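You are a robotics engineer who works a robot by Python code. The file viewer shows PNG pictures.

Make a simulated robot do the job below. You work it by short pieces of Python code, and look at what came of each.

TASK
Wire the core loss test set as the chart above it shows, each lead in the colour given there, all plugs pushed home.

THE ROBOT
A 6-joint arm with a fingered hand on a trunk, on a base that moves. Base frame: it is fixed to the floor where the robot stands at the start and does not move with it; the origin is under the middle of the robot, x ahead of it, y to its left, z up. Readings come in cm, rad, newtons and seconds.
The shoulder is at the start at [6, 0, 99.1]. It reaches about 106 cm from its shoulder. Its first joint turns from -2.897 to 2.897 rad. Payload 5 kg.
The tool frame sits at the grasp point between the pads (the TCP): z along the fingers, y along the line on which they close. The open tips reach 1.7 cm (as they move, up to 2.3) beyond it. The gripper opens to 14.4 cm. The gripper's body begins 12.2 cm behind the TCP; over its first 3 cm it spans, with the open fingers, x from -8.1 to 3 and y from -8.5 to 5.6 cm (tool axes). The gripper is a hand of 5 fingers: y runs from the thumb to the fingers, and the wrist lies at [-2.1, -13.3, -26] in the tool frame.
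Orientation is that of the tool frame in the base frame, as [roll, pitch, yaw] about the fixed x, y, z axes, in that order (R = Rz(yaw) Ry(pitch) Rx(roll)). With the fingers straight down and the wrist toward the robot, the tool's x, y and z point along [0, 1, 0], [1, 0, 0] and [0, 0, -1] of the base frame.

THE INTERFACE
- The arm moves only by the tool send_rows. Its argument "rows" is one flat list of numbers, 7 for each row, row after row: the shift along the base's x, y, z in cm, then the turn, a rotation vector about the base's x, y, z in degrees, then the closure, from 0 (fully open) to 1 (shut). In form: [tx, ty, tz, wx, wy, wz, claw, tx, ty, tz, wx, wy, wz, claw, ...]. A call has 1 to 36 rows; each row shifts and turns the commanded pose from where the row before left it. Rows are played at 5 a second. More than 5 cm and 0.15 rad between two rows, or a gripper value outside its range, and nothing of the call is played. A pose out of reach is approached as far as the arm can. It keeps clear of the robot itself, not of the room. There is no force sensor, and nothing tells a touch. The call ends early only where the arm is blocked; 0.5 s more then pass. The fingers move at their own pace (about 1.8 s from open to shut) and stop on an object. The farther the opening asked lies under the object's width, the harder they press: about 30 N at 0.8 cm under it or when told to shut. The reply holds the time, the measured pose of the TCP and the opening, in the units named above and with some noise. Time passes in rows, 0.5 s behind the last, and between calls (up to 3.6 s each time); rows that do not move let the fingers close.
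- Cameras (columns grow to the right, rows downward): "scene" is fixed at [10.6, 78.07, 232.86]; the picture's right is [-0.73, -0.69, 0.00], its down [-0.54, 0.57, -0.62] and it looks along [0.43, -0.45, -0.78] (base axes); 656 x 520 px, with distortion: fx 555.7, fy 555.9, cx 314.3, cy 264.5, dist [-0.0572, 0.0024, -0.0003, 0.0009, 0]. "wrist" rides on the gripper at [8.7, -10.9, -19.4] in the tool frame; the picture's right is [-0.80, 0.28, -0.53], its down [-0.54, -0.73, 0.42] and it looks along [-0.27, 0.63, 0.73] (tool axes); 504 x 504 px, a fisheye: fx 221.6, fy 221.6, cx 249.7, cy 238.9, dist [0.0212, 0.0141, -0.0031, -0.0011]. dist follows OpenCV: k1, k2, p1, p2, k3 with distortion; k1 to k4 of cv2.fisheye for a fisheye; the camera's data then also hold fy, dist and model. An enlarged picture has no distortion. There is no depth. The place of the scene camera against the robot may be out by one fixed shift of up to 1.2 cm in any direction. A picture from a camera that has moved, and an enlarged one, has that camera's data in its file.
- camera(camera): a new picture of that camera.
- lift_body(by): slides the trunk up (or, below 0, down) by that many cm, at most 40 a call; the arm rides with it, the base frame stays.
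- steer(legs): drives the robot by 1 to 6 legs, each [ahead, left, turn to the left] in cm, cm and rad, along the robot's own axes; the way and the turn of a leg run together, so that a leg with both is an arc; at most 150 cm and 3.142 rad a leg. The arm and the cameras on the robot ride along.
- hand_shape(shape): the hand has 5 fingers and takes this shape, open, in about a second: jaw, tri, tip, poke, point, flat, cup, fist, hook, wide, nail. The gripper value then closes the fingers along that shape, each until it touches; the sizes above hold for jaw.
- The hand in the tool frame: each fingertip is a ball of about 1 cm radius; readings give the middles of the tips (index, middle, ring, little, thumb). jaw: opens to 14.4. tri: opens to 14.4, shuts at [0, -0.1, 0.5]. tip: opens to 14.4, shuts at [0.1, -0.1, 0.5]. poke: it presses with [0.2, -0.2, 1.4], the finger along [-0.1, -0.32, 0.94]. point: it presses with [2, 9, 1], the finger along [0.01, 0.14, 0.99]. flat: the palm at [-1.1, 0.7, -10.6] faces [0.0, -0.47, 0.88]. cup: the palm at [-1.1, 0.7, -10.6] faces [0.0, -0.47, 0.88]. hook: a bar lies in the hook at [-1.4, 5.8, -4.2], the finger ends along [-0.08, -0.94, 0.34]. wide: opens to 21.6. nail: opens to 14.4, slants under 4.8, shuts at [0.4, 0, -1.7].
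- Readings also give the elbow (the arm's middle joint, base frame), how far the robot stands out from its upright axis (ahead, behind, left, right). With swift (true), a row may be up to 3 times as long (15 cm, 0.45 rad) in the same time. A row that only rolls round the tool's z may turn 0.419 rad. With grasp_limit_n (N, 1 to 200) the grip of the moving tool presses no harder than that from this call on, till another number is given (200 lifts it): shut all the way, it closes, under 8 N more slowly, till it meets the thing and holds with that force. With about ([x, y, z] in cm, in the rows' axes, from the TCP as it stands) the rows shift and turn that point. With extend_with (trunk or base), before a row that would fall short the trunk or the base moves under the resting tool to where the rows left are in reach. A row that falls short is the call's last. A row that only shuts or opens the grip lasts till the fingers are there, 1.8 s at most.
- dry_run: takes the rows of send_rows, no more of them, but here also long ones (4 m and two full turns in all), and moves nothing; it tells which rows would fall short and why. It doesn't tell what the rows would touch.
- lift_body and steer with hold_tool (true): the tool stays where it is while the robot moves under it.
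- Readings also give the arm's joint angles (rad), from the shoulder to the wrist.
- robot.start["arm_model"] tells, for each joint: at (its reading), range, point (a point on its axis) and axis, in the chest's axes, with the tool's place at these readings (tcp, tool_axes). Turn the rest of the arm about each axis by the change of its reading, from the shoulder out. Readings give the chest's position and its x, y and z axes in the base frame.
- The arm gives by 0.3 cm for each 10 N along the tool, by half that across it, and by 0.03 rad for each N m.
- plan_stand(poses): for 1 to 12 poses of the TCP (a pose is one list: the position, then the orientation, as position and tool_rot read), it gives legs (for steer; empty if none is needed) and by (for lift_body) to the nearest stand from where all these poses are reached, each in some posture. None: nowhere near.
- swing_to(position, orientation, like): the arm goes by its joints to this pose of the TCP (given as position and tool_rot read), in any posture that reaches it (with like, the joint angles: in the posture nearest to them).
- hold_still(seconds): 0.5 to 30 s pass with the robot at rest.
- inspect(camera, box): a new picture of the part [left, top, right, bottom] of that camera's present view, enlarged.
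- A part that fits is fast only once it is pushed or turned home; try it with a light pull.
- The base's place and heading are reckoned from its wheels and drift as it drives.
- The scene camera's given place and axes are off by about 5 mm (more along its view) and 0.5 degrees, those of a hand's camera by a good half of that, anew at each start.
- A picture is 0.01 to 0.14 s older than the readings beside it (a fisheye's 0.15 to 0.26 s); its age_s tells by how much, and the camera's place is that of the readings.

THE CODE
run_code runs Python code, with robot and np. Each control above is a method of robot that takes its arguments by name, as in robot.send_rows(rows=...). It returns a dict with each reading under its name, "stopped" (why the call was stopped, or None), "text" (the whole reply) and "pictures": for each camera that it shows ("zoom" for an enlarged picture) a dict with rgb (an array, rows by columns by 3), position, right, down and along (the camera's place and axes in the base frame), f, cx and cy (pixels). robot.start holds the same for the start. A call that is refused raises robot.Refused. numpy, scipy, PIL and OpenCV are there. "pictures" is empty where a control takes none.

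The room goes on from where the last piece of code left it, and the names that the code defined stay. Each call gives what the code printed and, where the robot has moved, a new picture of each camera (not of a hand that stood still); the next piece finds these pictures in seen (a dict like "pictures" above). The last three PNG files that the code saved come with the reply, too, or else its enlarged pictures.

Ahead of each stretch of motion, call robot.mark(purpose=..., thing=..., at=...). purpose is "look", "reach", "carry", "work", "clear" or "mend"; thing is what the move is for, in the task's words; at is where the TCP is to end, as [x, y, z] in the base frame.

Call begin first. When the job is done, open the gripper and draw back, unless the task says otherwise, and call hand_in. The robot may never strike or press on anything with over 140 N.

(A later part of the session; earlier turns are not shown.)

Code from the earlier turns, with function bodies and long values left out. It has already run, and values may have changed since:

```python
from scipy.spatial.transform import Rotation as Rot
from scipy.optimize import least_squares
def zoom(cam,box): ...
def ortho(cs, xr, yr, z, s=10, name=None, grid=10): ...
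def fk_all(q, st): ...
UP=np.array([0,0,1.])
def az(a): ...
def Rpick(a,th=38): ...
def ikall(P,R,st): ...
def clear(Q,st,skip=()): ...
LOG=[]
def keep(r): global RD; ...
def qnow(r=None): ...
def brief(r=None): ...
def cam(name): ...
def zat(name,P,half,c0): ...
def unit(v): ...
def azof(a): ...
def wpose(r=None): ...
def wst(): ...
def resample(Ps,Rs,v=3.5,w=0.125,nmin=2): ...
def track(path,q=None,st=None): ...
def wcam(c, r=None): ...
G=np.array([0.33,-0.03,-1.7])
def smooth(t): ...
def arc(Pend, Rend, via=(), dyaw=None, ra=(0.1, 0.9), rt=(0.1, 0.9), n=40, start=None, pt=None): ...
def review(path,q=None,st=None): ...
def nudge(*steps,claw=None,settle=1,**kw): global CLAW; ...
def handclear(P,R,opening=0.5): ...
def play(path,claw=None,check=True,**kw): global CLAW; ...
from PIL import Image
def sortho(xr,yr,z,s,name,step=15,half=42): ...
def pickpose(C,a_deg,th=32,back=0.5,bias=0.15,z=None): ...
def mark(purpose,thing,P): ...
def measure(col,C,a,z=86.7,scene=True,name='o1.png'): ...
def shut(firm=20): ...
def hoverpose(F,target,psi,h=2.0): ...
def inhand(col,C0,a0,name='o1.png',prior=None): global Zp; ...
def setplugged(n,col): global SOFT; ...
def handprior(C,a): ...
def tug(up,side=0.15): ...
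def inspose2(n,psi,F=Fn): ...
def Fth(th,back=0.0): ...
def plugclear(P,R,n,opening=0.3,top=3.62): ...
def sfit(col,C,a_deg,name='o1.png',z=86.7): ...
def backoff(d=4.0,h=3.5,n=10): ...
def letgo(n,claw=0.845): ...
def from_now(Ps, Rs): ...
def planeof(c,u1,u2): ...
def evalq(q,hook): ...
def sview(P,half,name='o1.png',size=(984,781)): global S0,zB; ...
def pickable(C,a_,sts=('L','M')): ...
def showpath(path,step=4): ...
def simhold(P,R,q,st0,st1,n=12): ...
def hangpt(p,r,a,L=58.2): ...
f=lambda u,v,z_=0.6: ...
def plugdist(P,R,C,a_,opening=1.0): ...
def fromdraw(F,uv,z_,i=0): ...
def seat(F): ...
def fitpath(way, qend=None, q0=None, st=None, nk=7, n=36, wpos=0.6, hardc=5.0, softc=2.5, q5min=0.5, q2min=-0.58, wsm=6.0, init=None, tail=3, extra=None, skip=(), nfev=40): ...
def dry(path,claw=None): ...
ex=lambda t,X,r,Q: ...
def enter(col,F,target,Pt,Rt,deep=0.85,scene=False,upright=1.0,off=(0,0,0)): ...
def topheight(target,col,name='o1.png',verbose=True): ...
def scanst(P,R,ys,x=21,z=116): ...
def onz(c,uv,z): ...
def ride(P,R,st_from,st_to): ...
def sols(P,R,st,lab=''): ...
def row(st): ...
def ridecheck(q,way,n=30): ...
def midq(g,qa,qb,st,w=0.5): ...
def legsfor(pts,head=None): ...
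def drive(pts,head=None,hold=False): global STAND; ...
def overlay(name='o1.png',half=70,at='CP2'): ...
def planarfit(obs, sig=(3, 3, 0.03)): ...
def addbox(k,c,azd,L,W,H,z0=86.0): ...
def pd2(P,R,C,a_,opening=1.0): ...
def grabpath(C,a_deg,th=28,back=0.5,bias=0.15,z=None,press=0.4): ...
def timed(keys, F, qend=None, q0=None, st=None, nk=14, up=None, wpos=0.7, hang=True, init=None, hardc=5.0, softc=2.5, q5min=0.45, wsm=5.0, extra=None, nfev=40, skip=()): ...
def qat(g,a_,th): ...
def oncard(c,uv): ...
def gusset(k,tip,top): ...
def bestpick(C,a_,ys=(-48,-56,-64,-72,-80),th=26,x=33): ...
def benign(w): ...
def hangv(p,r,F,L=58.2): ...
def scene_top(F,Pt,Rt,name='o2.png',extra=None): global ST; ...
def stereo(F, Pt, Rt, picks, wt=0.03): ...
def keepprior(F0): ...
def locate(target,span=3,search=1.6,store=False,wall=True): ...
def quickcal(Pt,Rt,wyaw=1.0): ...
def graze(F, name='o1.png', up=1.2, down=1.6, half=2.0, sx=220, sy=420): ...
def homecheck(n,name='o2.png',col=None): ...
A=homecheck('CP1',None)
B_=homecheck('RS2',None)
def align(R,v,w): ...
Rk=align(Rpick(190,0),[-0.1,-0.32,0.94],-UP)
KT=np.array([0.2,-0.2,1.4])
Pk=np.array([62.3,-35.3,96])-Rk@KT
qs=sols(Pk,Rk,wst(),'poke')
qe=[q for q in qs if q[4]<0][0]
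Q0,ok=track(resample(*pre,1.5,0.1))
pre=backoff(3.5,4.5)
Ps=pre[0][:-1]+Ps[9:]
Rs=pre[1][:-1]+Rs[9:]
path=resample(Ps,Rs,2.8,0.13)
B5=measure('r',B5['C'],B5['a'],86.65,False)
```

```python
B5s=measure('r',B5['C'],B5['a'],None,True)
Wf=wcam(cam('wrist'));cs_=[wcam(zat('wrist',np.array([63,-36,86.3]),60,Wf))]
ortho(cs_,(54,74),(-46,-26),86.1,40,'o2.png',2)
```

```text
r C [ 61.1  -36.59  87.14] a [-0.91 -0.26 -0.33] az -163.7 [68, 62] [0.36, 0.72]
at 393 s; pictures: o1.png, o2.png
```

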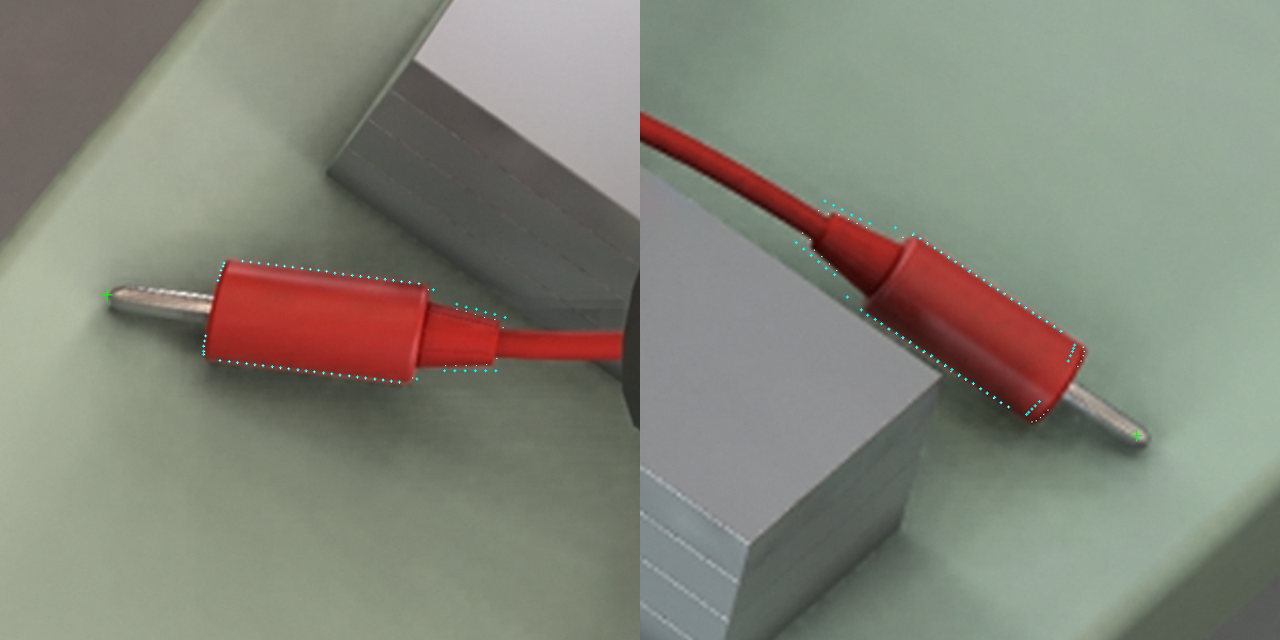

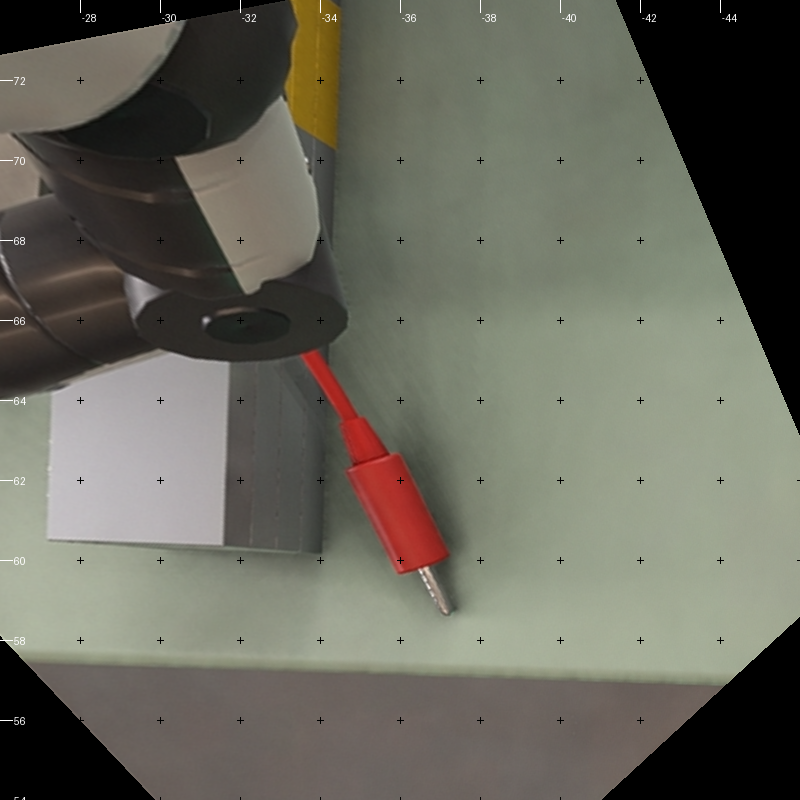

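```python
keep(robot.hand_shape(shape='poke'));CLAW=0.0;brief();print(RD['fingertips'],RD['gripper_width'])
P,R=wpose();print([(P+R@np.array(t)).round(1) for t in RD['fingertips']])
```

```text
t 394.4 stop None pos [64.5, -32.67, 97.53] rot [2.815, -0.098, -2.912] w 0.0 tips [0.31, 0.52, 0.63] [1.56, 0.04, -5.54] q [-0.03  0.39  2.08 -1.7  -1.49  1.23] st [ 21.81 -54.67 116.1    0.02]
[[0.31, 0.52, 0.63], [-1.36, -0.55, -6.34], [-3.47, -0.98, -7.0], [-5.44, -1.17, -8.18], [1.56, 0.04, -5.54]] 0.0
[array([ 62. , -34.9,  97. ]), array([ 64.9, -37.6, 103.1]), array([ 67.1, -37.8, 103.4]), array([ 69.2, -38. , 104.2]), array([ 61.8, -37.4, 102.8])]
at 394 s; pictures: scene, wrist
```

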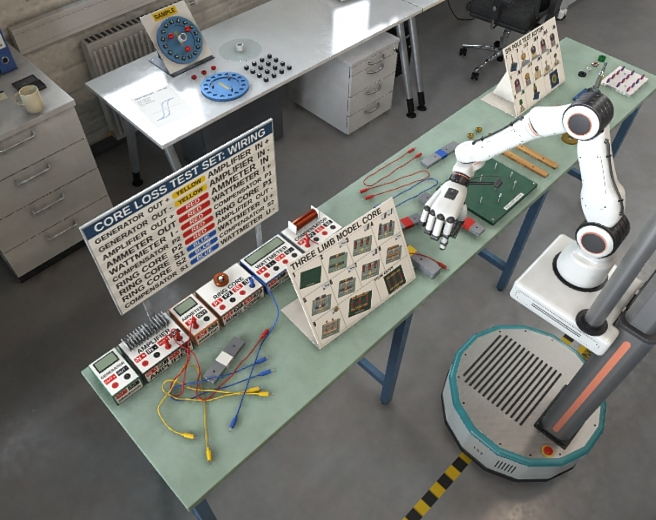

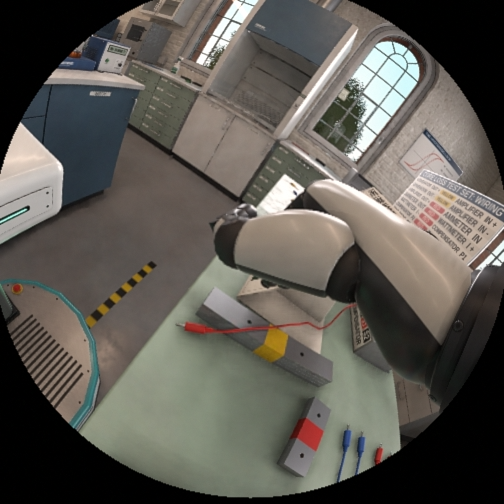

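```python
P,R=wpose();t=R@np.array(RD['fingertips'][0])
W=np.array([P+t,(60.7,-35.4,93),(60.4,-35.55,90),(60.4,-35.55,88.4),(60.4,-35.6,87.6),(60.9,-36.4,87.5),(61.7,-37.7,87.5),(62.6,-39.3,87.5),(63.5,-41.2,87.5),(64.1,-43,87.5),(64.4,-44,87.6)])
W=np.vstack([W[0]*0.7+W[1]*0.3,W[1:]])
path=[(w-t,R) for w in W];review(path);assert dry(path,0.0)
play(path+[path[-1]],0.0)
B5=measure('r',np.array([61.5,-44.5,86.7]),az(215),86.65,False,'o2.png')
sortho((52,90),(-55,-20),86.5,24,'o1.png')
```

```text
ok True 11 / 11 qend [ 0.16  0.66  1.96 -1.8  -1.49  1.05] min|q5| 1.35 maxstep [0.04 0.07 0.04 0.02 0.04 0.09] lim 0.44 {'card': 6.4, 'bench': 1.2, 'bar3': 7.7, 'plate': 7.9, 'top': 3.2, 'bar4': 7.5, 'bar5': 1.1, 'bar6': 4.7}
t 397.3 stop None pos [67.19, -41.82, 87.96] rot [2.814, -0.099, -2.913] w 0.0 tips [0.27, 0.13, 0.54] [0.74, -0.4, -5.93] q [ 0.16  0.66  1.96 -1.79 -1.49  1.05] st [ 21.83 -54.7  116.1    0.02]
  err [-0.03 -0.13 -0.14] [ 1.  1. -1.] rows 12
r C [ 61.5  -44.5   86.65] a [-0.82 -0.57  0.  ] az -145.0 [0] []
at 397 s; pictures: scene, wrist, o2.png, o1.png
```

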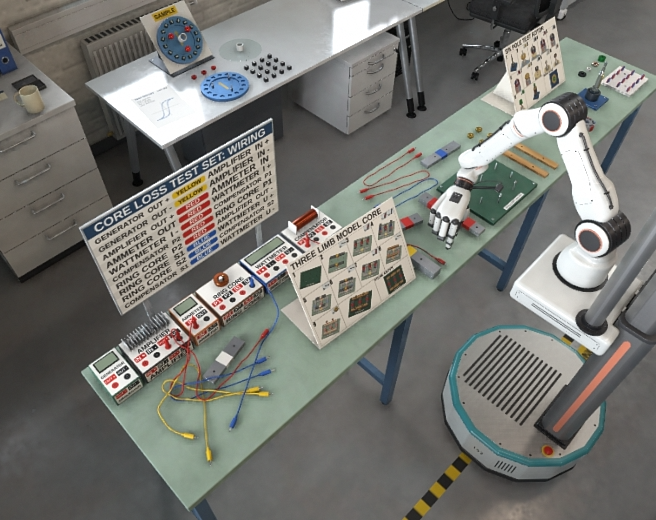

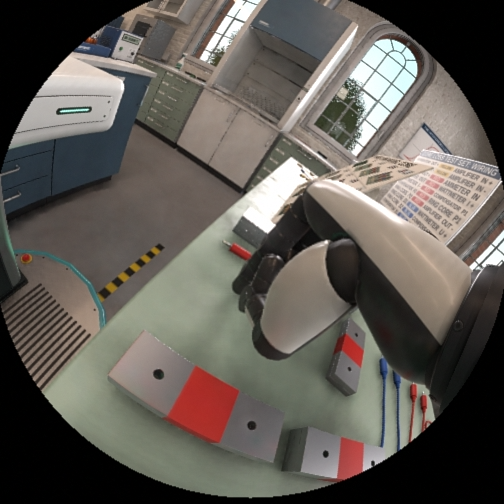

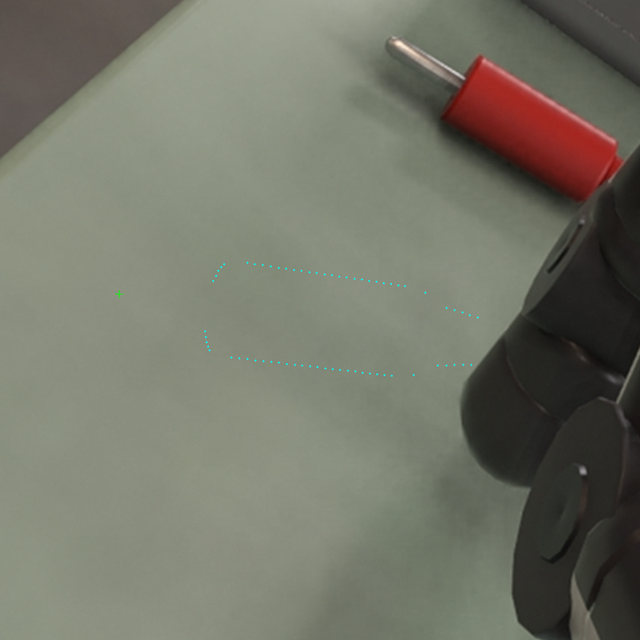

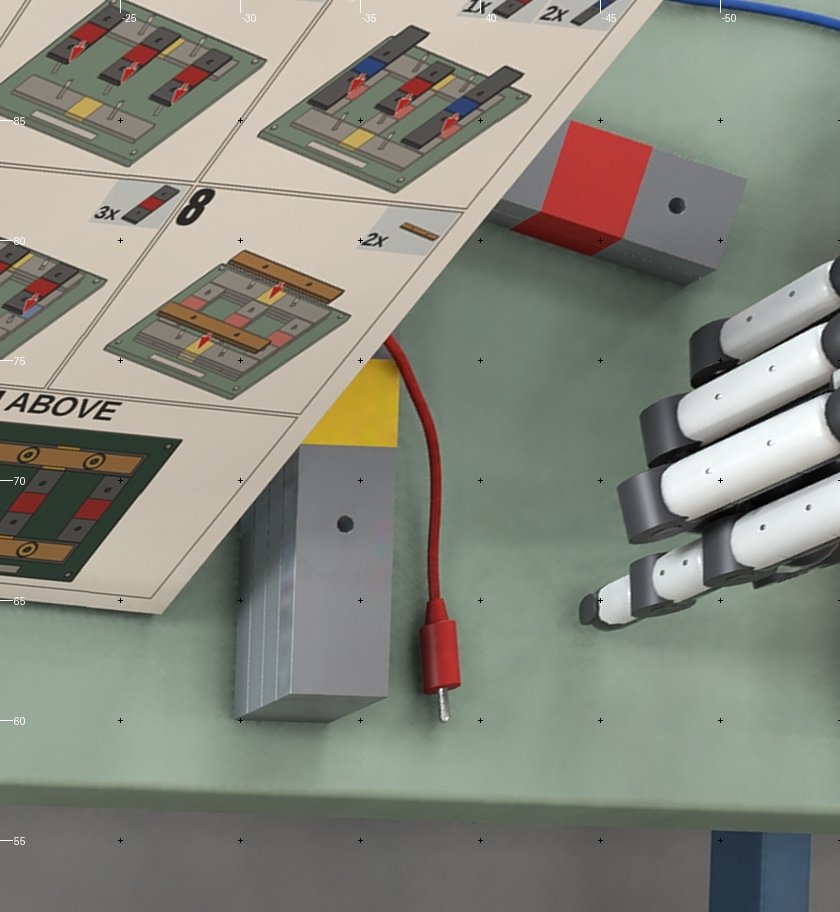

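```python
P,R=wpose();t=R@np.array(RD['fingertips'][0]);print(P+t)
W=np.array([(64.5,-43,88.8),(64.7,-40.5,90),(64.9,-37.6,90.2),(65,-36.2,89.2),(65,-36.1,87.9),(65,-36.2,87.25),(65.6,-37.1,87.2),(66.6,-38.4,87.2),(67.8,-40,87.2),(69,-41.7,87.2),(70.1,-43.3,87.2),(70.8,-44.3,87.2)])
path=[(w-t,R) for w in W];review(path);assert dry(path,0.0)
play(path+[path[-1]],0.0)
sortho((52,90),(-55,-20),86.5,24,'o1.png')
```

```text
[ 64.48 -44.51  87.42]
ok True 12 / 12 qend [ 0.13  0.78  1.74 -1.78 -1.56  1.17] min|q5| 1.39 maxstep [0.06 0.03 0.05 0.03 0.04 0.03] lim 0.58 {'card': 5.6, 'bench': 0.9, 'bar3': 3.8, 'plate': 7.5, 'top': 3.0, 'bar4': 3.7, 'bar5': 0.8, 'bar6': 4.7}
t 400.3 stop None pos [73.63, -41.2, 87.82] rot [2.814, -0.099, -2.913] w 0.0 tips [0.23, 0.1, 0.47] [0.74, -0.4, -5.93] q [ 0.13  0.78  1.74 -1.77 -1.56  1.17] st [ 21.85 -54.69 116.1    0.02]
  err [0.14 0.16 0.08] [0. 0. 0.] rows 13
at 400 s; pictures: scene, wrist, o1.png
```

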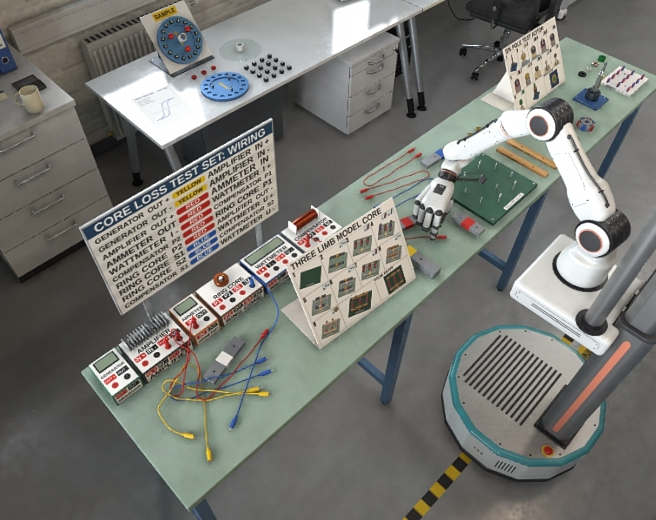

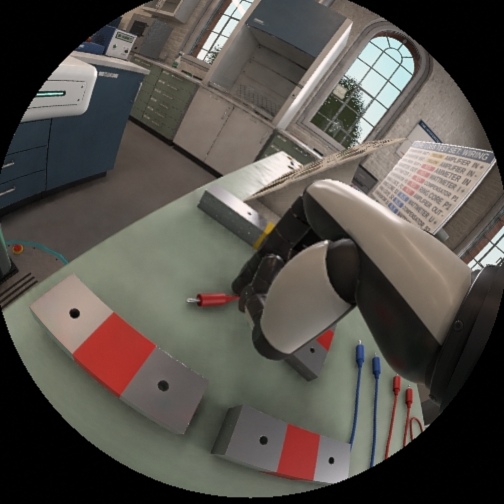

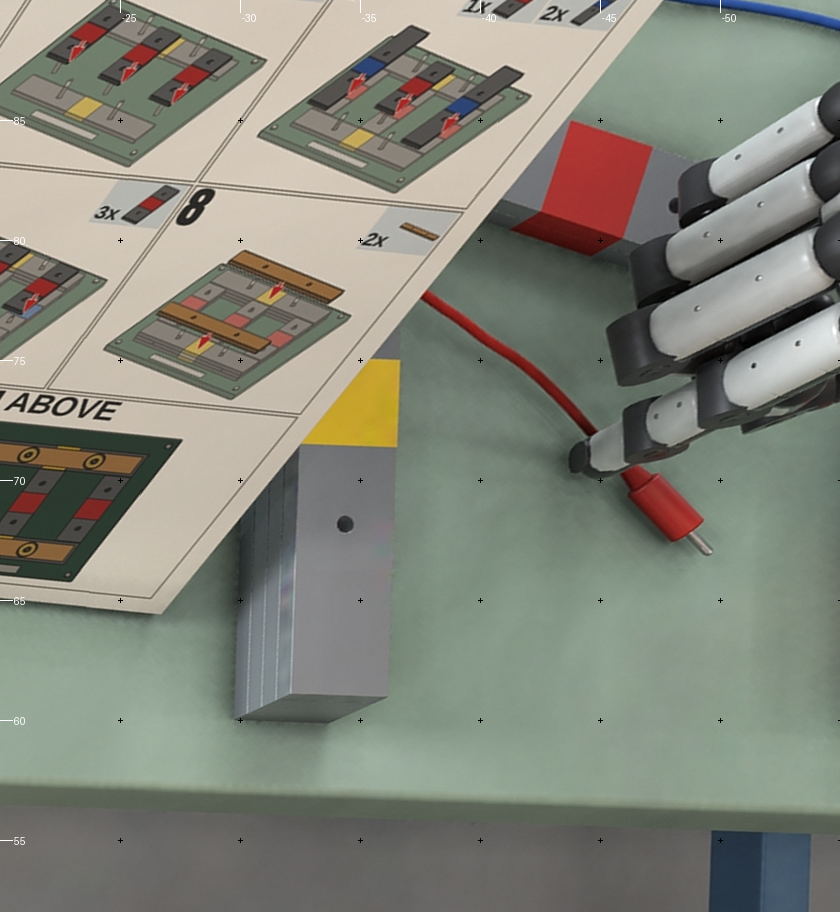

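```python
Pg,Rg=pickpose(np.array([68.5,-47,86.7]),220,28,0.5)
P,R=wpose();Ps,Rs=arc(Pg+[0,0,7.5],Rg,[P+R@G+[-0.3,0.5,4]],None,(0.25,1.0),(0.25,1.0));path=resample(Ps,Rs,2.2,0.13);review(path);assert dry(path,0.0)
mark('reach','red lead',Pg);play(path,0.0)
keep(robot.hand_shape(shape='nail'));CLAW=0.0;brief()
B5=sfit('r',(68.8,-47.6),225,z=86.65)
B5=measure('r',B5['C'],B5['a'],86.65,False,'o2.png');B5s=measure('r',B5['C'],B5['a'],None,True)
```

```text
ok True 9 / 9 qend [-0.14  0.82  1.41 -2.16 -2.02  1.74] min|q5| 1.52 maxstep [0.05 0.07 0.08 0.09 0.1  0.13] lim 0.70 {'bench': 1.6, 'bar3': 4.4, 'top': 3.6, 'bar4': 3.7, 'bar5': 7.3, 'bar6': 5.3}
t 402.5 stop None pos [71.09, -43.99, 93.45] rot [-3.14, -0.488, -2.407] w 0.0 tips [0.23, 0.1, 0.47] [0.74, -0.4, -5.93] q [-0.14  0.81  1.41 -2.16 -2.02  1.74] st [ 21.86 -54.63 116.13   0.02]
  err [0.06 0.05 0.04] [-1. -1. -2.] rows 9
t 403.4 stop None pos [71.07, -43.99, 93.44] rot [3.141, -0.488, -2.406] w 13.5 tips [0.06, 7.53, 0.63] [-0.01, -7.75, 0.42] q [-0.14  0.81  1.41 -2.16 -2.02  1.74] st [ 21.85 -54.63 116.13   0.02]
r [ 68.64 -47.5   86.65] az -133.5 [47] [0.29]
r C [ 68.91 -47.13  86.65] a [-0.69 -0.72 -0.  ] az -133.8 [57] [0.52]
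r C [ 68.92 -47.14  86.7 ] a [-0.69 -0.72 -0.  ] az -133.7 [57, 49] [0.47, 0.31]
at 410 s; pictures: scene, wrist, o2.png, o1.png
```

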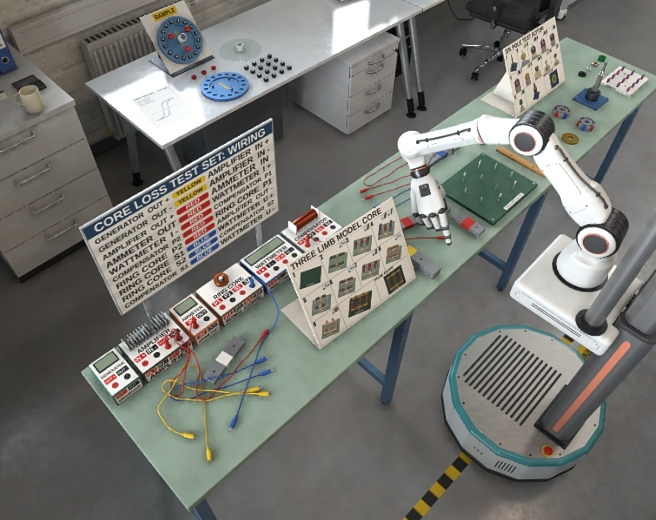

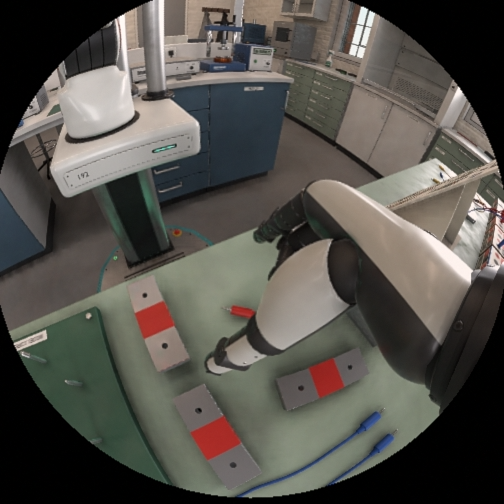

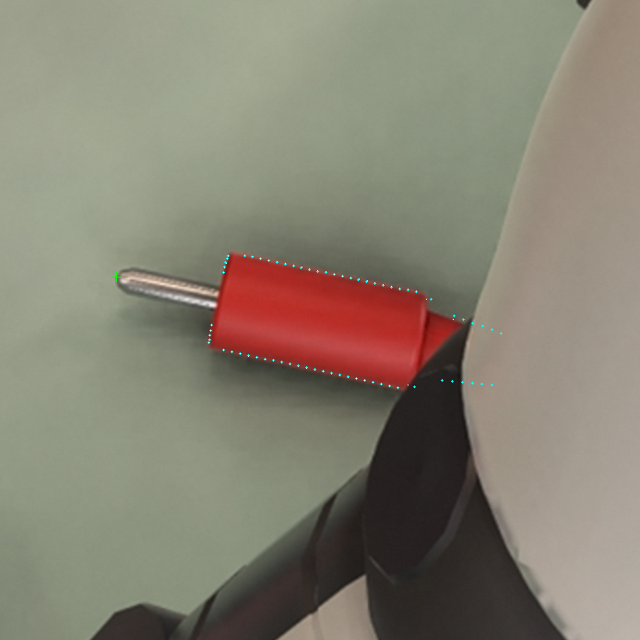

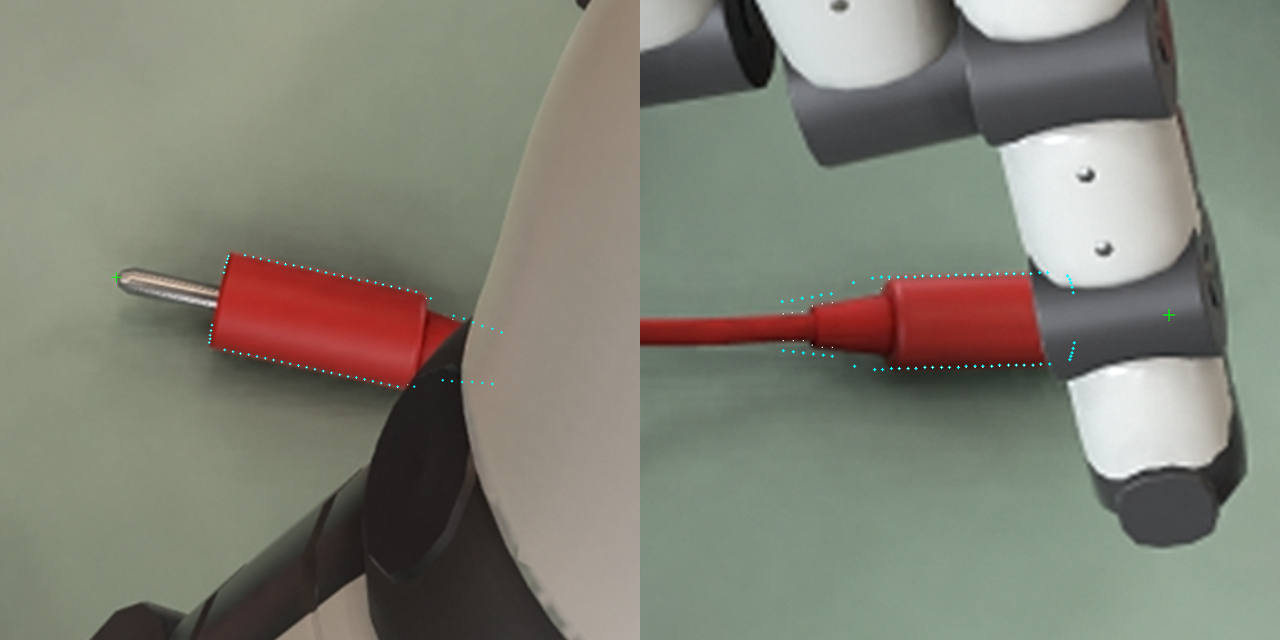

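```python
P,R=pickpose(B5['C'],azof(B5['a']),29,0.5,0.1);o,_=handclear(P,R,1.0);print({k:round(float(v),1) for k,v in o.items() if v<3})
P0_,R0_=wpose();hs=[7.1,6.7,6.2,5.6,5.0,4.4,3.7,2.8,1.7,0.7,0.0,-0.4,-0.55];h0=(P0_-P)[2]
path=[]
for i,h in enumerate(hs):
    f=smooth(min(1,(i+1)/8));path.append((np.r_[(P0_*(1-f)+P*f)[:2],P[2]+h],Rot.from_rotvec(f*Rot.from_matrix(R@R0_.T).as_rotvec()).as_matrix()@R0_))
review(path);play(path,0.845)
print(RD['fingertips'][0],RD['fingertips'][4],wpose()[0])
z=zoom('wrist',(205,245,285,325));Image.fromarray(z['rgb']).resize((700,700),Image.LANCZOS).save('o2.png')
Fn=measure('r',B5['C'],B5['a'],86.65,False)
def tipsat(Fn):
    P,R=wpose()
    for t in (RD['fingertips'][0],RD['fingertips'][4]):
        w=P+R@np.array(t);d=w-Fn['C'];print(w,'along %.2f side %.2f up %.2f'%(d@Fn['a'],d@np.cross(Fn['a'],UP),d[2]))
tipsat(Fn)
```

```text
{'bench': 0.3, 'top': 2.3, 'bar4': 2.1, 'bar5': 2.7}
ok True 13 / 13 qend [-0.17  0.99  1.33 -2.27 -1.93  1.62] min|q5| 1.93 maxstep [0.01 0.02 0.01 0.01 0.02 0.01] lim 0.59 {'bench': -0.3, 'bar3': 4.8, 'top': 1.8, 'bar4': 2.2, 'bar5': 2.5, 'bar6': 6.3}
t 414.6 stop None pos [71.31, -44.22, 85.47] rot [3.14, -0.507, -2.298] w 2.2 tips [0.39, 2.15, -1.65] [0.36, -2.19, -1.76] q [-0.17  0.98  1.34 -2.27 -1.93  1.62] st [ 21.85 -54.63 116.14   0.02]
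  err [-0.09 -0.08  0.1 ] [ 0.  2. -2.] rows 13
[0.39, 2.15, -1.65] [0.36, -2.19, -1.76] [ 68.87 -47.3   85.37]
r C [ 68.62 -46.99  86.65] a [-0.71 -0.71 -0.  ] az -135.2 [60] [0.55]
[ 67.64 -45.48  87.  ] along -0.37 side 1.76 up 0.35
[ 70.82 -48.43  87.08] along -0.54 side -2.57 up 0.43
at 415 s; pictures: scene, wrist, o2.png, o1.png
```

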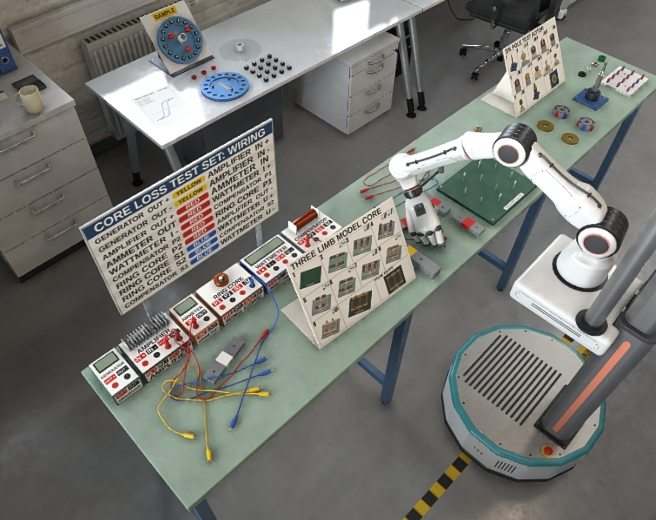

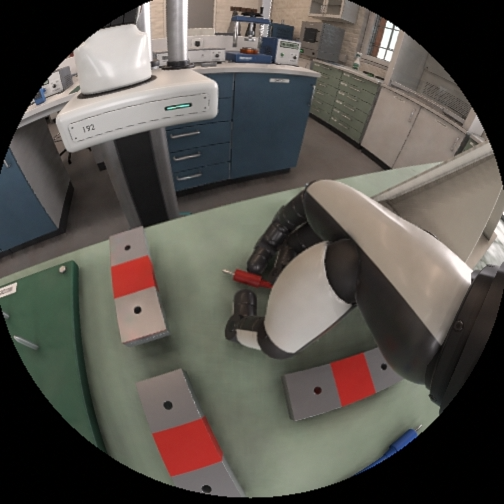

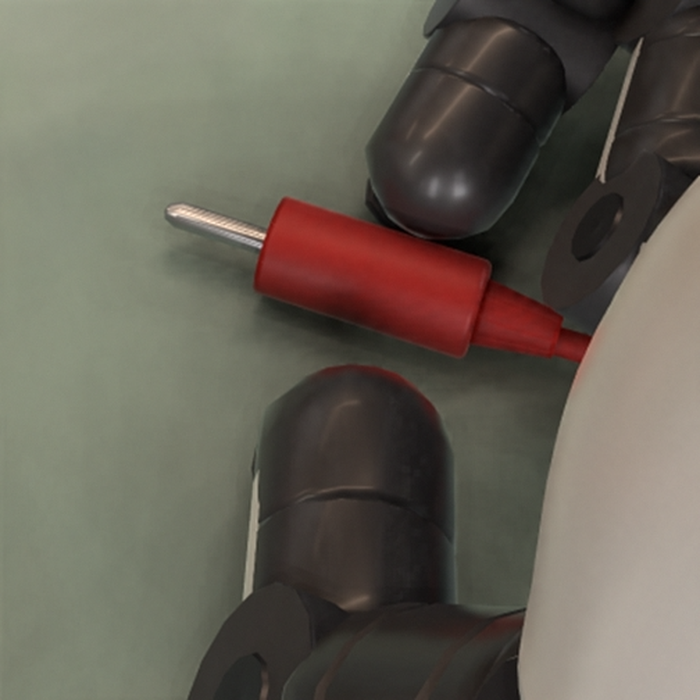

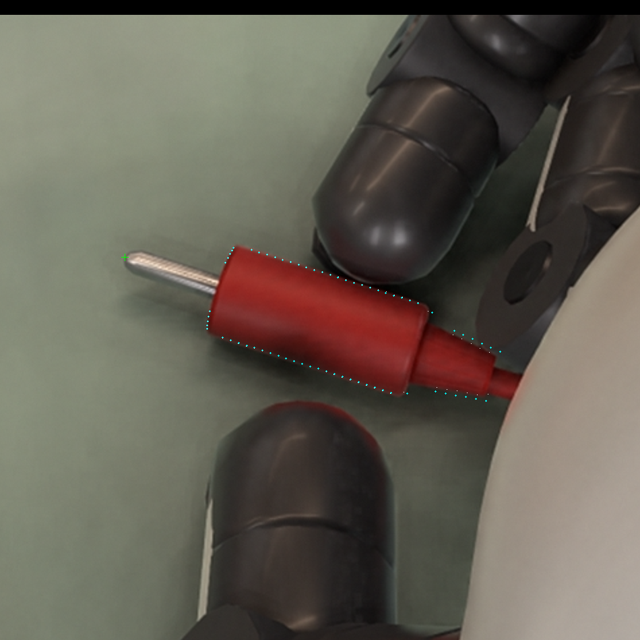

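```python
P,R=wpose();C0=R.T@(Fn['C']-P);a0=R.T@Fn['a']
for k in range(2):
    Fq=inhand('r',C0,a0,None,lambda C,a:[(a@R.T@UP)/0.01]);seat(Fq);print(P+R@Fq['C'])
print([(round(r['t']),r['position'][2],r['fingertips'][0],r['fingertips'][4]) for r in LOG if 'fingertips' in r and r['position'][2]<86.3 and r['position'][2]>80 and r['gripper_width']>1.9])
```

```text
C [ 0.52  0.49 -0.97] a [0.87 0.02 0.49] theta 29.2 tip [2.92 0.53 0.37] rms 0.28 {'side': 57, 'rel': 12, 'pin': 8, 'tip': 1, 'front': 18, 'frontp': 11, 'rear': 2, 'rearin': 17} [ 4.95 -8.59  3.33 -0.09]
tips along/perp (index, thumb) [-0.42, 0.53, -0.57, 0.61]
[ 68.53 -46.95  86.47]
C [ 0.52  0.49 -0.97] a [0.87 0.02 0.49] theta 29.2 tip [2.92 0.53 0.37] rms 0.25 {'side': 57, 'rel': 12, 'pin': 8, 'tip': 1, 'front': 18, 'frontp': 11, 'rear': 2, 'rearin': 16} [ 5.03 -8.56  3.28 -0.09]
tips along/perp (index, thumb) [-0.42, 0.53, -0.57, 0.61]
[ 68.53 -46.95  86.46]
[(33, 86.04, [0.36, 2.18, -1.59], [0.31, -2.23, -1.81]), (37, 86.07, [0.28, 2.37, -1.52], [0.26, -2.19, -1.69]), (39, 85.97, [0.42, 2.03, -1.51], [0.29, -2.19, -1.82]), (116, 85.85, [0.43, 2.13, -1.61], [0.22, -2.28, -1.83]), (151, 85.59, [0.38, 2.06, -1.66], [0.36, -2.28, -1.78]), (173, 86.24, [0.46, 1.94, -1.84], [0.34, -2.2, -1.76]), (174, 86.23, [0.39, 2.1, -1.6], [0.34, -2.2, -1.76]), (175, 86.19, [0.26, 2.26, -1.67], [0.34, -2.2, -1.76]), (336, 85.55, [0.4, 2.17, -1.63], [0.27, -2.25, -1.83]), (337, 85.4, [0.4, 2.17, -1.63], [0.27, -2.25, -1.83]), (415, 85.47, [0.39, 2.15, -1.65], [0.36, -2.19, -1.76])]
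at 415 s; pictures: 1247_zoom.png, 1248_zoom.png
```

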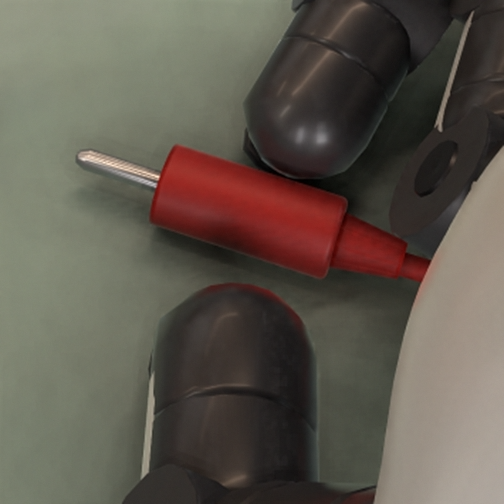

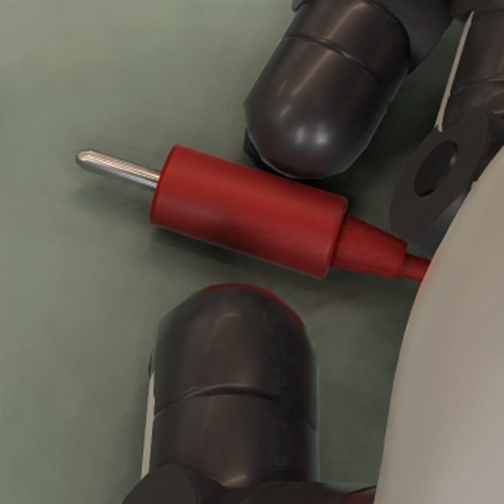

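```python
shut(15)
Fq=Fth(29,0.2);mark('carry','red lead',hoverpose(Fq,'I-',85,2.5)[0])
nudge([0.1,0.1,.8],[0.3,0.3,.8],[0.5,0.5,.8],[0.5,0.5,.8],claw=1.0)
F=inhand('r',Fq['C'],Fq['a']);seat(F)
stM=[20,-3,116.05,-0.02]
for psi in (80,85,90,95):
    P,R=inspose2('I-',psi,F);o,_=handclear(P,R,0.3);print(psi,{k:round(float(v),1) for k,v in o.items() if v<5},[(m,round(plugclear(P,R,m)[0],1)) for m in ('RS2','CP1')]);sols(P,R,stM)
```

```text
t 415.8 stop None pos [71.35, -44.21, 85.5] rot [-3.139, -0.504, -2.301] w 1.07 tips [0.51, 1.39, -1.53] [0.4, -1.73, -1.87] q [-0.17  0.98  1.34 -2.27 -1.93  1.62] st [ 21.85 -54.63 116.13   0.02]
t 416.6 stop None pos [71.34, -44.21, 85.48] rot [-3.139, -0.504, -2.301] w 0.43 tips [0.53, 0.95, -1.61] [0.42, -1.52, -1.88] q [-0.17  0.98  1.34 -2.27 -1.93  1.62] st [ 21.85 -54.63 116.13   0.02]
t 417.9 stop None pos [72.86, -42.69, 88.64] rot [3.14, -0.507, -2.297] w 0.25 tips [0.5, 1.11, -1.54] [0.35, -1.47, -1.67] q [-0.19  0.97  1.28 -2.2  -2.04  1.71] st [ 21.87 -54.61 116.13   0.02]
C [ 0.39 -0.14 -0.82] a [ 0.88 -0.08  0.47] theta 28.3 tip [ 2.8  -0.37  0.48] rms 0.17 {'side': 28, 'rel': 12, 'pin': 12, 'tip': 1, 'front': 18, 'frontp': 11, 'rear': 1, 'rearin': 19} [  6.13 -18.6    2.13   0.09]
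tips along/perp (index, thumb) [-0.35, 0.69, -0.32, 0.73]
80 {'boxes': 0.8, 'bar': 4.6, 'pRS2': -0.9} [('RS2', np.float64(1.4)), ('CP1', np.float64(13.1))]
 [([-0.5, 1.13, 1.08, 2.26, -1.57, -1.7], ('card', 5.6)), ([-0.5, 1.13, 1.08, -1.8, 1.57, 0.51], ('card', 5.7))]
85 {'boxes': 0.8, 'bar': 4.7, 'pRS2': -1.2} [('RS2', np.float64(1.2)), ('CP1', np.float64(13.3))]
 [([-0.5, 1.06, 1.21, 2.16, -1.47, -1.69], ('card', 5.4)), ([-0.5, 1.06, 1.21, -1.83, 1.47, 0.6], ('card', 5.4))]
90 {'boxes': 0.8, 'bar': 4.9, 'pRS2': -1.2} [('RS2', np.float64(1.2)), ('CP1', np.float64(13.2))]
 [([-0.5, 1.01, 1.32, 2.04, -1.38, -1.67], ('card', 5.2)), ([-0.5, 1.01, 1.32, -1.88, 1.38, 0.69], ('card', 5.2))]
95 {'card': 4.6, 'boxes': 0.8, 'pRS2': -1.1} [('RS2', np.float64(1.3)), ('CP1', np.float64(13.1))]
 [([-0.49, 0.95, 1.42, 1.93, -1.29, -1.65], ('card', 3.8)), ([-0.5, 0.95, 1.42, -1.94, 1.29, 0.77], ('card', 4.2))]
at 418 s; pictures: scene, wrist, o1.png
```

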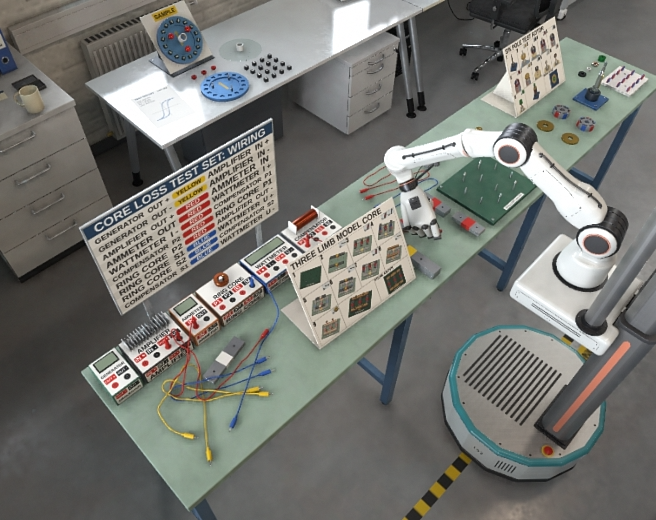

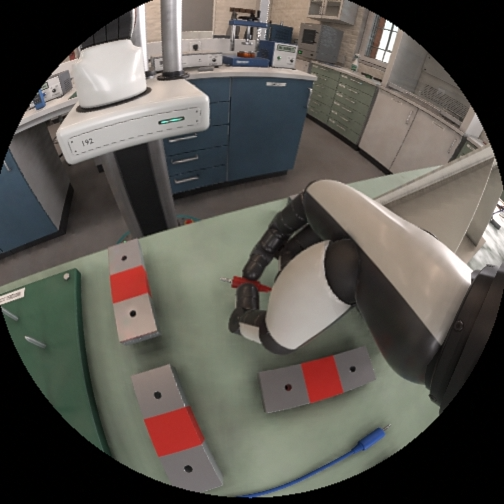

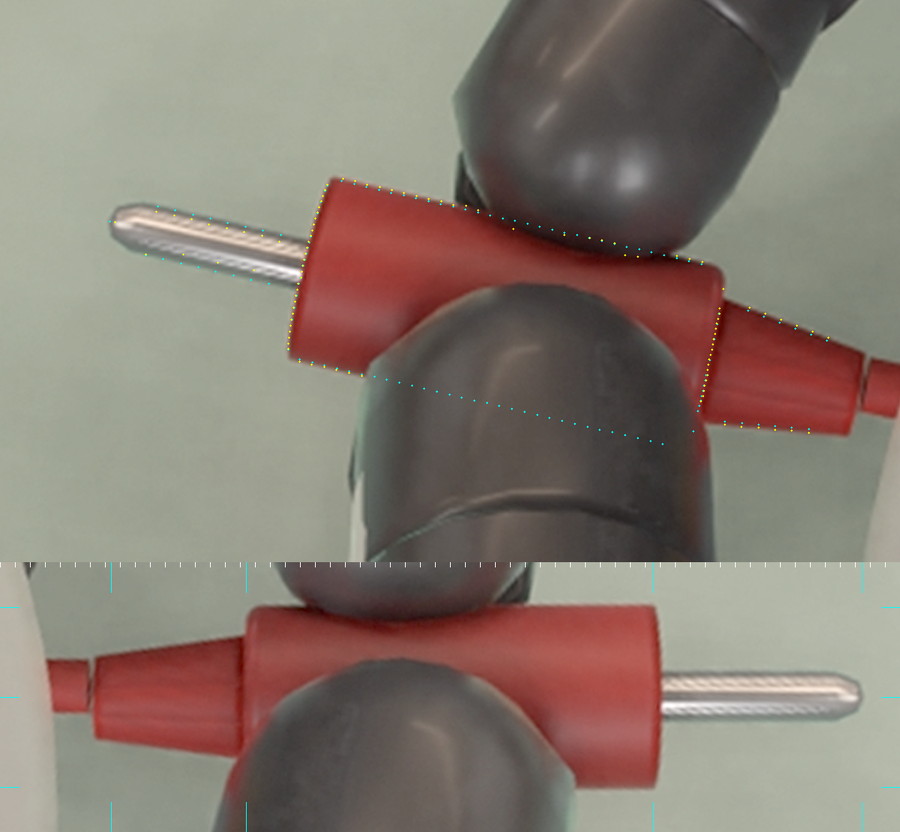

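```python
st0=wst();qI=[q for q in ikall(*hoverpose(F,'I-',85,3.0),stM) if q[4]<0][0];print(qI)
def ridepose(g,qa,qb,st_a,st_b,w=0.5,cmin=6.0,q5min=0.7):
    sts=[np.array(st_a)*(1-t)+np.array(st_b)*t for t in np.linspace(0,1,14)]
    def res(q):
        p,r,*_=fk_all(q,st_a);c=[min(v[0] for k,v in clear(q[None],s).items() if k in('card','chart','gusR','gusL')) for s in sts]
        return np.r_[0.5*(p+r@G-g),(q-qa)*(1-w),(q-qb)*w,2*np.maximum(0,cmin-np.array(c)),10*max(0,q5min+q[4])]
    q=least_squares(res,(np.array(qa)+qb)/2,max_nfev=25).x;p,r,*_=fk_all(q,st_a);print('ride q',q,'g',(p+r@G).round(1),'pin',(r@F['a']).round(2),ridecheck(q,[np.array(st_a),np.array(st_b)]));return q
qt=ridepose(np.array([92,-37,117]),qnow(),qI,st0,stM)
nrm=unit(np.cross(F['a'],[0,1,0]))
Ps,Rs,Q=fitpath([[77,-40,96],[87,-37,106]],qt,nk=8);path=resample(*from_now(Ps,Rs),2.8,0.13);review(path);showpath(path,3);print(dry(path))
Ps2,Rs2,Q2=fitpath([[93,10,106]],qI,qt,stM,nk=8,skip=('pRS2',));print({k:round(float(v.min()),1) for k,v in clear(Q2,stM).items() if v.min()<7},Q2[::15].round(2))
sview(np.array([76,-38,88]),14)
```

```text
[-0.5   0.98  1.23  2.18 -1.48 -1.74]
ride q [ 0.11  0.77  1.33 -0.89 -2.1   0.36] g [ 93.  -37.  119.2] pin [ 0.2   0.36 -0.91] ('card', 5.8)
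cost 1.0 pos err 0.0
ok True 19 / 19 qend [ 0.11  0.77  1.33 -0.89 -2.1   0.36] min|q5| 2.01 maxstep [0.03 0.02 0.01 0.08 0.02 0.08] lim 0.69 {'card': 7.3, 'bench': 3.2, 'bar3': 6.8, 'top': 5.3, 'bar4': 2.1, 'bar5': 3.8}
[ 71. -45.  90.] [226.  27.] [-0.18  0.97  1.26 -2.18 -2.04  1.7 ]
[ 75. -42.  94.] [225.  10.] [-0.12  0.92  1.25 -1.96 -2.04  1.48]
[ 79. -39.  98.] [226. -12.] [-0.04  0.88  1.24 -1.72 -2.02  1.23]
[ 84. -37. 103.] [229. -35.] [ 0.02  0.86  1.24 -1.48 -2.01  0.98]
[ 89. -37. 109.] [232. -57.] [ 0.08  0.83  1.27 -1.24 -2.03  0.73]
[ 92. -37. 116.] [233. -76.] [ 0.11  0.79  1.31 -1.01 -2.07  0.48]
[ 93. -37. 119.] [232. -85.] [ 0.11  0.77  1.33 -0.89 -2.1   0.36]
True
cost 822.2 pos err 22.9
{'chart': 3.8, 'card': -3.6, 'boxes': -0.4, 'bench': 1.8, 'bar': 0.8, 'toroid': 4.0, 'cardfoot': 4.5, 'pMI': 6.1, 'top': 3.8, 'pRS2': 1.0, 'gusL': 0.5, 'pCP1': 5.9} [[ 0.11  0.77  1.33 -0.89 -2.1   0.36]
 [ 0.1   1.07  0.81 -0.88 -2.48  0.39]
 [ 0.2   1.02  0.85 -1.23 -2.34  0.04]
 [-0.2   1.14  1.17  0.4  -2.5  -0.52]
 [-0.61  1.28  0.97  2.36 -2.38 -1.24]
 [-0.52  1.11  0.89  2.49 -1.8  -1.82]]
at 418 s; pictures: scene, wrist, o1.png
```

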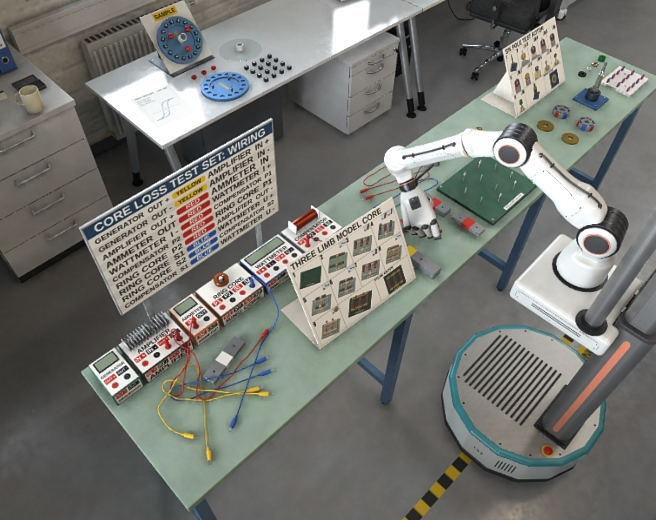

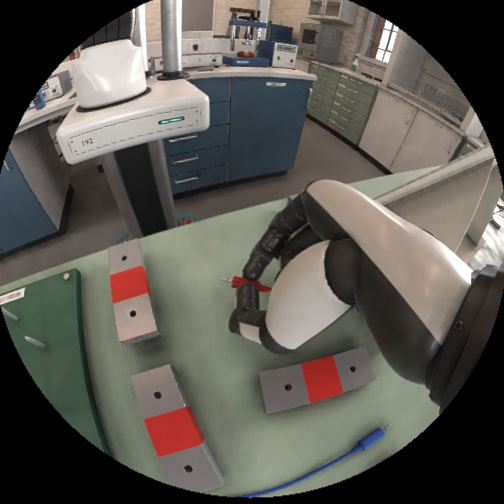

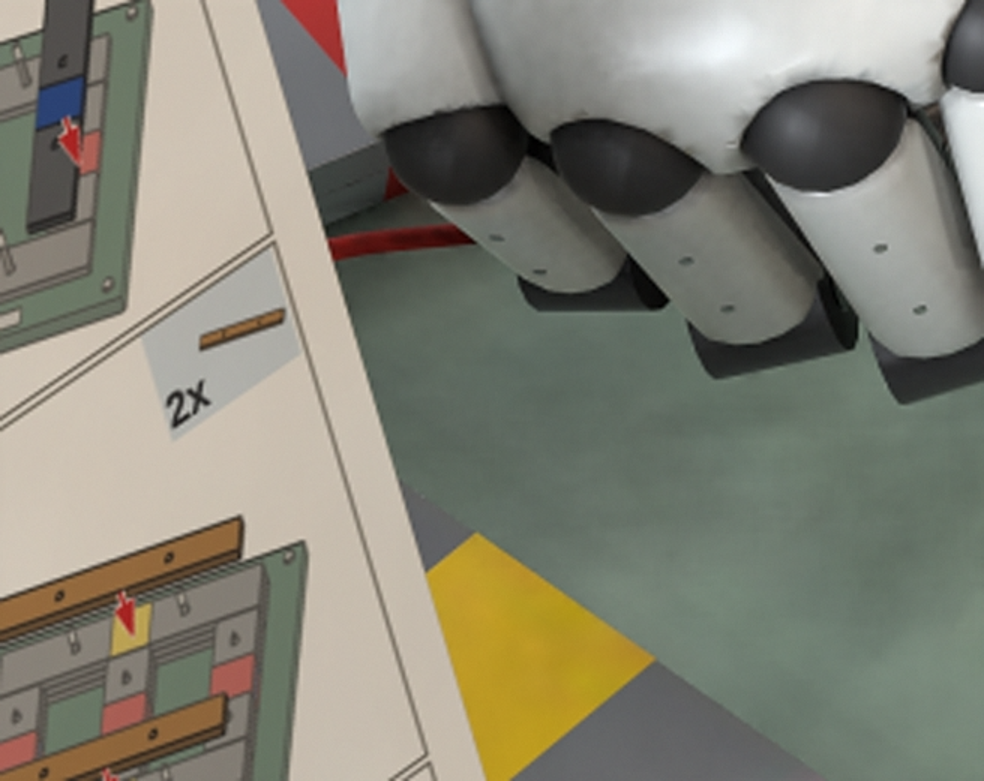

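```python
qt=ridepose(np.array([92,-42,119]),np.array([-0.5,0.6,1.2,1.0,-1.0,-0.7]),qI,st0,stM,w=0.3)
Ps,Rs,Q=fitpath([[77,-42,96],[86,-45,110]],qt,nk=9,init=np.array([qnow()+(qt-qnow())*t+np.array([0,-.2,.3,0,.5,0])*np.sin(np.pi*t) for t in np.linspace(0,1,9)]));path=resample(*from_now(Ps,Rs),2.8,0.135);review(path);showpath(path,3);print(dry(path),len(path))
Ps2,Rs2,Q2=fitpath([],qI,qt,stM,nk=6,skip=('pRS2',));print({k:round(float(v.min()),1) for k,v in clear(Q2,stM).items() if v.min()<7},Q2[::15].round(2),[(p+r@G).round(0) for p,r in zip(Ps2[::15],Rs2[::15])])
```

```text
ride q [-0.52  0.29  1.83  1.82 -1.12 -1.  ] g [ 92.6 -42.  119.4] pin [ 0.53  0.6  -0.6 ] ('card', 6.0)
cost 11.1 pos err 0.2
ok True 32 / 32 qend [-0.52  0.29  1.83  1.82 -1.12 -1.  ] min|q5| 1.12 maxstep [0.09 0.05 0.09 0.22 0.05 0.13] lim 0.14 {'card': 4.7, 'bench': 3.1, 'bar3': 6.5, 'plate': 7.5, 'top': 5.1, 'bar4': 2.1, 'bar5': 4.0}
[ 71. -45.  90.] [225.  28.] [-0.18  0.97  1.27 -2.18 -2.04  1.7 ]
[ 72. -44.  91.] [214.  16.] [-0.06  0.91  1.36 -1.99 -1.93  1.52]
[ 74. -43.  93.] [203.   4.] [ 0.06  0.84  1.5  -1.76 -1.82  1.31]
[ 76. -42.  95.] [191.  -7.] [ 0.15  0.78  1.68 -1.5  -1.72  1.09]
[ 78. -42.  97.] [178. -18.] [ 0.21  0.69  1.91 -1.19 -1.65  0.85]
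[ 81. -43. 101.] [165. -32.] [ 0.21  0.57  2.15 -0.81 -1.58  0.58]
[ 83. -44. 105.] [155. -46.] [ 0.11  0.42  2.34 -0.37 -1.52  0.29]
[ 86. -45. 109.] [143. -57.] [-0.1   0.31  2.42  0.17 -1.44 -0.04]
[ 88. -45. 114.] [123. -58.] [-0.37  0.26  2.32  0.82 -1.3  -0.42]
[ 91. -43. 117.] [ 94. -41.] [-0.51  0.27  2.06  1.4  -1.19 -0.76]
[ 93. -42. 119.] [ 75. -20.] [-0.52  0.29  1.84  1.79 -1.12 -0.98]
True 32
cost 1.4 pos err 0.1
{'chart': 5.5, 'card': 4.9, 'boxes': 5.2, 'pRS2': 3.2} [[-0.52  0.29  1.83  1.82 -1.12 -1.  ]
 [-0.5   0.4   1.64  2.17 -1.2  -1.08]
 [-0.47  0.53  1.47  2.4  -1.31 -1.2 ]
 [-0.47  0.67  1.33  2.46 -1.42 -1.37]
 [-0.49  0.81  1.25  2.41 -1.5  -1.54]
 [-0.5   0.91  1.21  2.31 -1.51 -1.67]] [array([ 94.,  11., 119.]), array([ 94.,  10., 116.]), array([ 95.,   9., 112.]), array([ 96.,   9., 109.]), array([ 96.,   8., 105.]), array([ 97.,   7., 102.])]
at 418 s; pictures: scene, wrist
```

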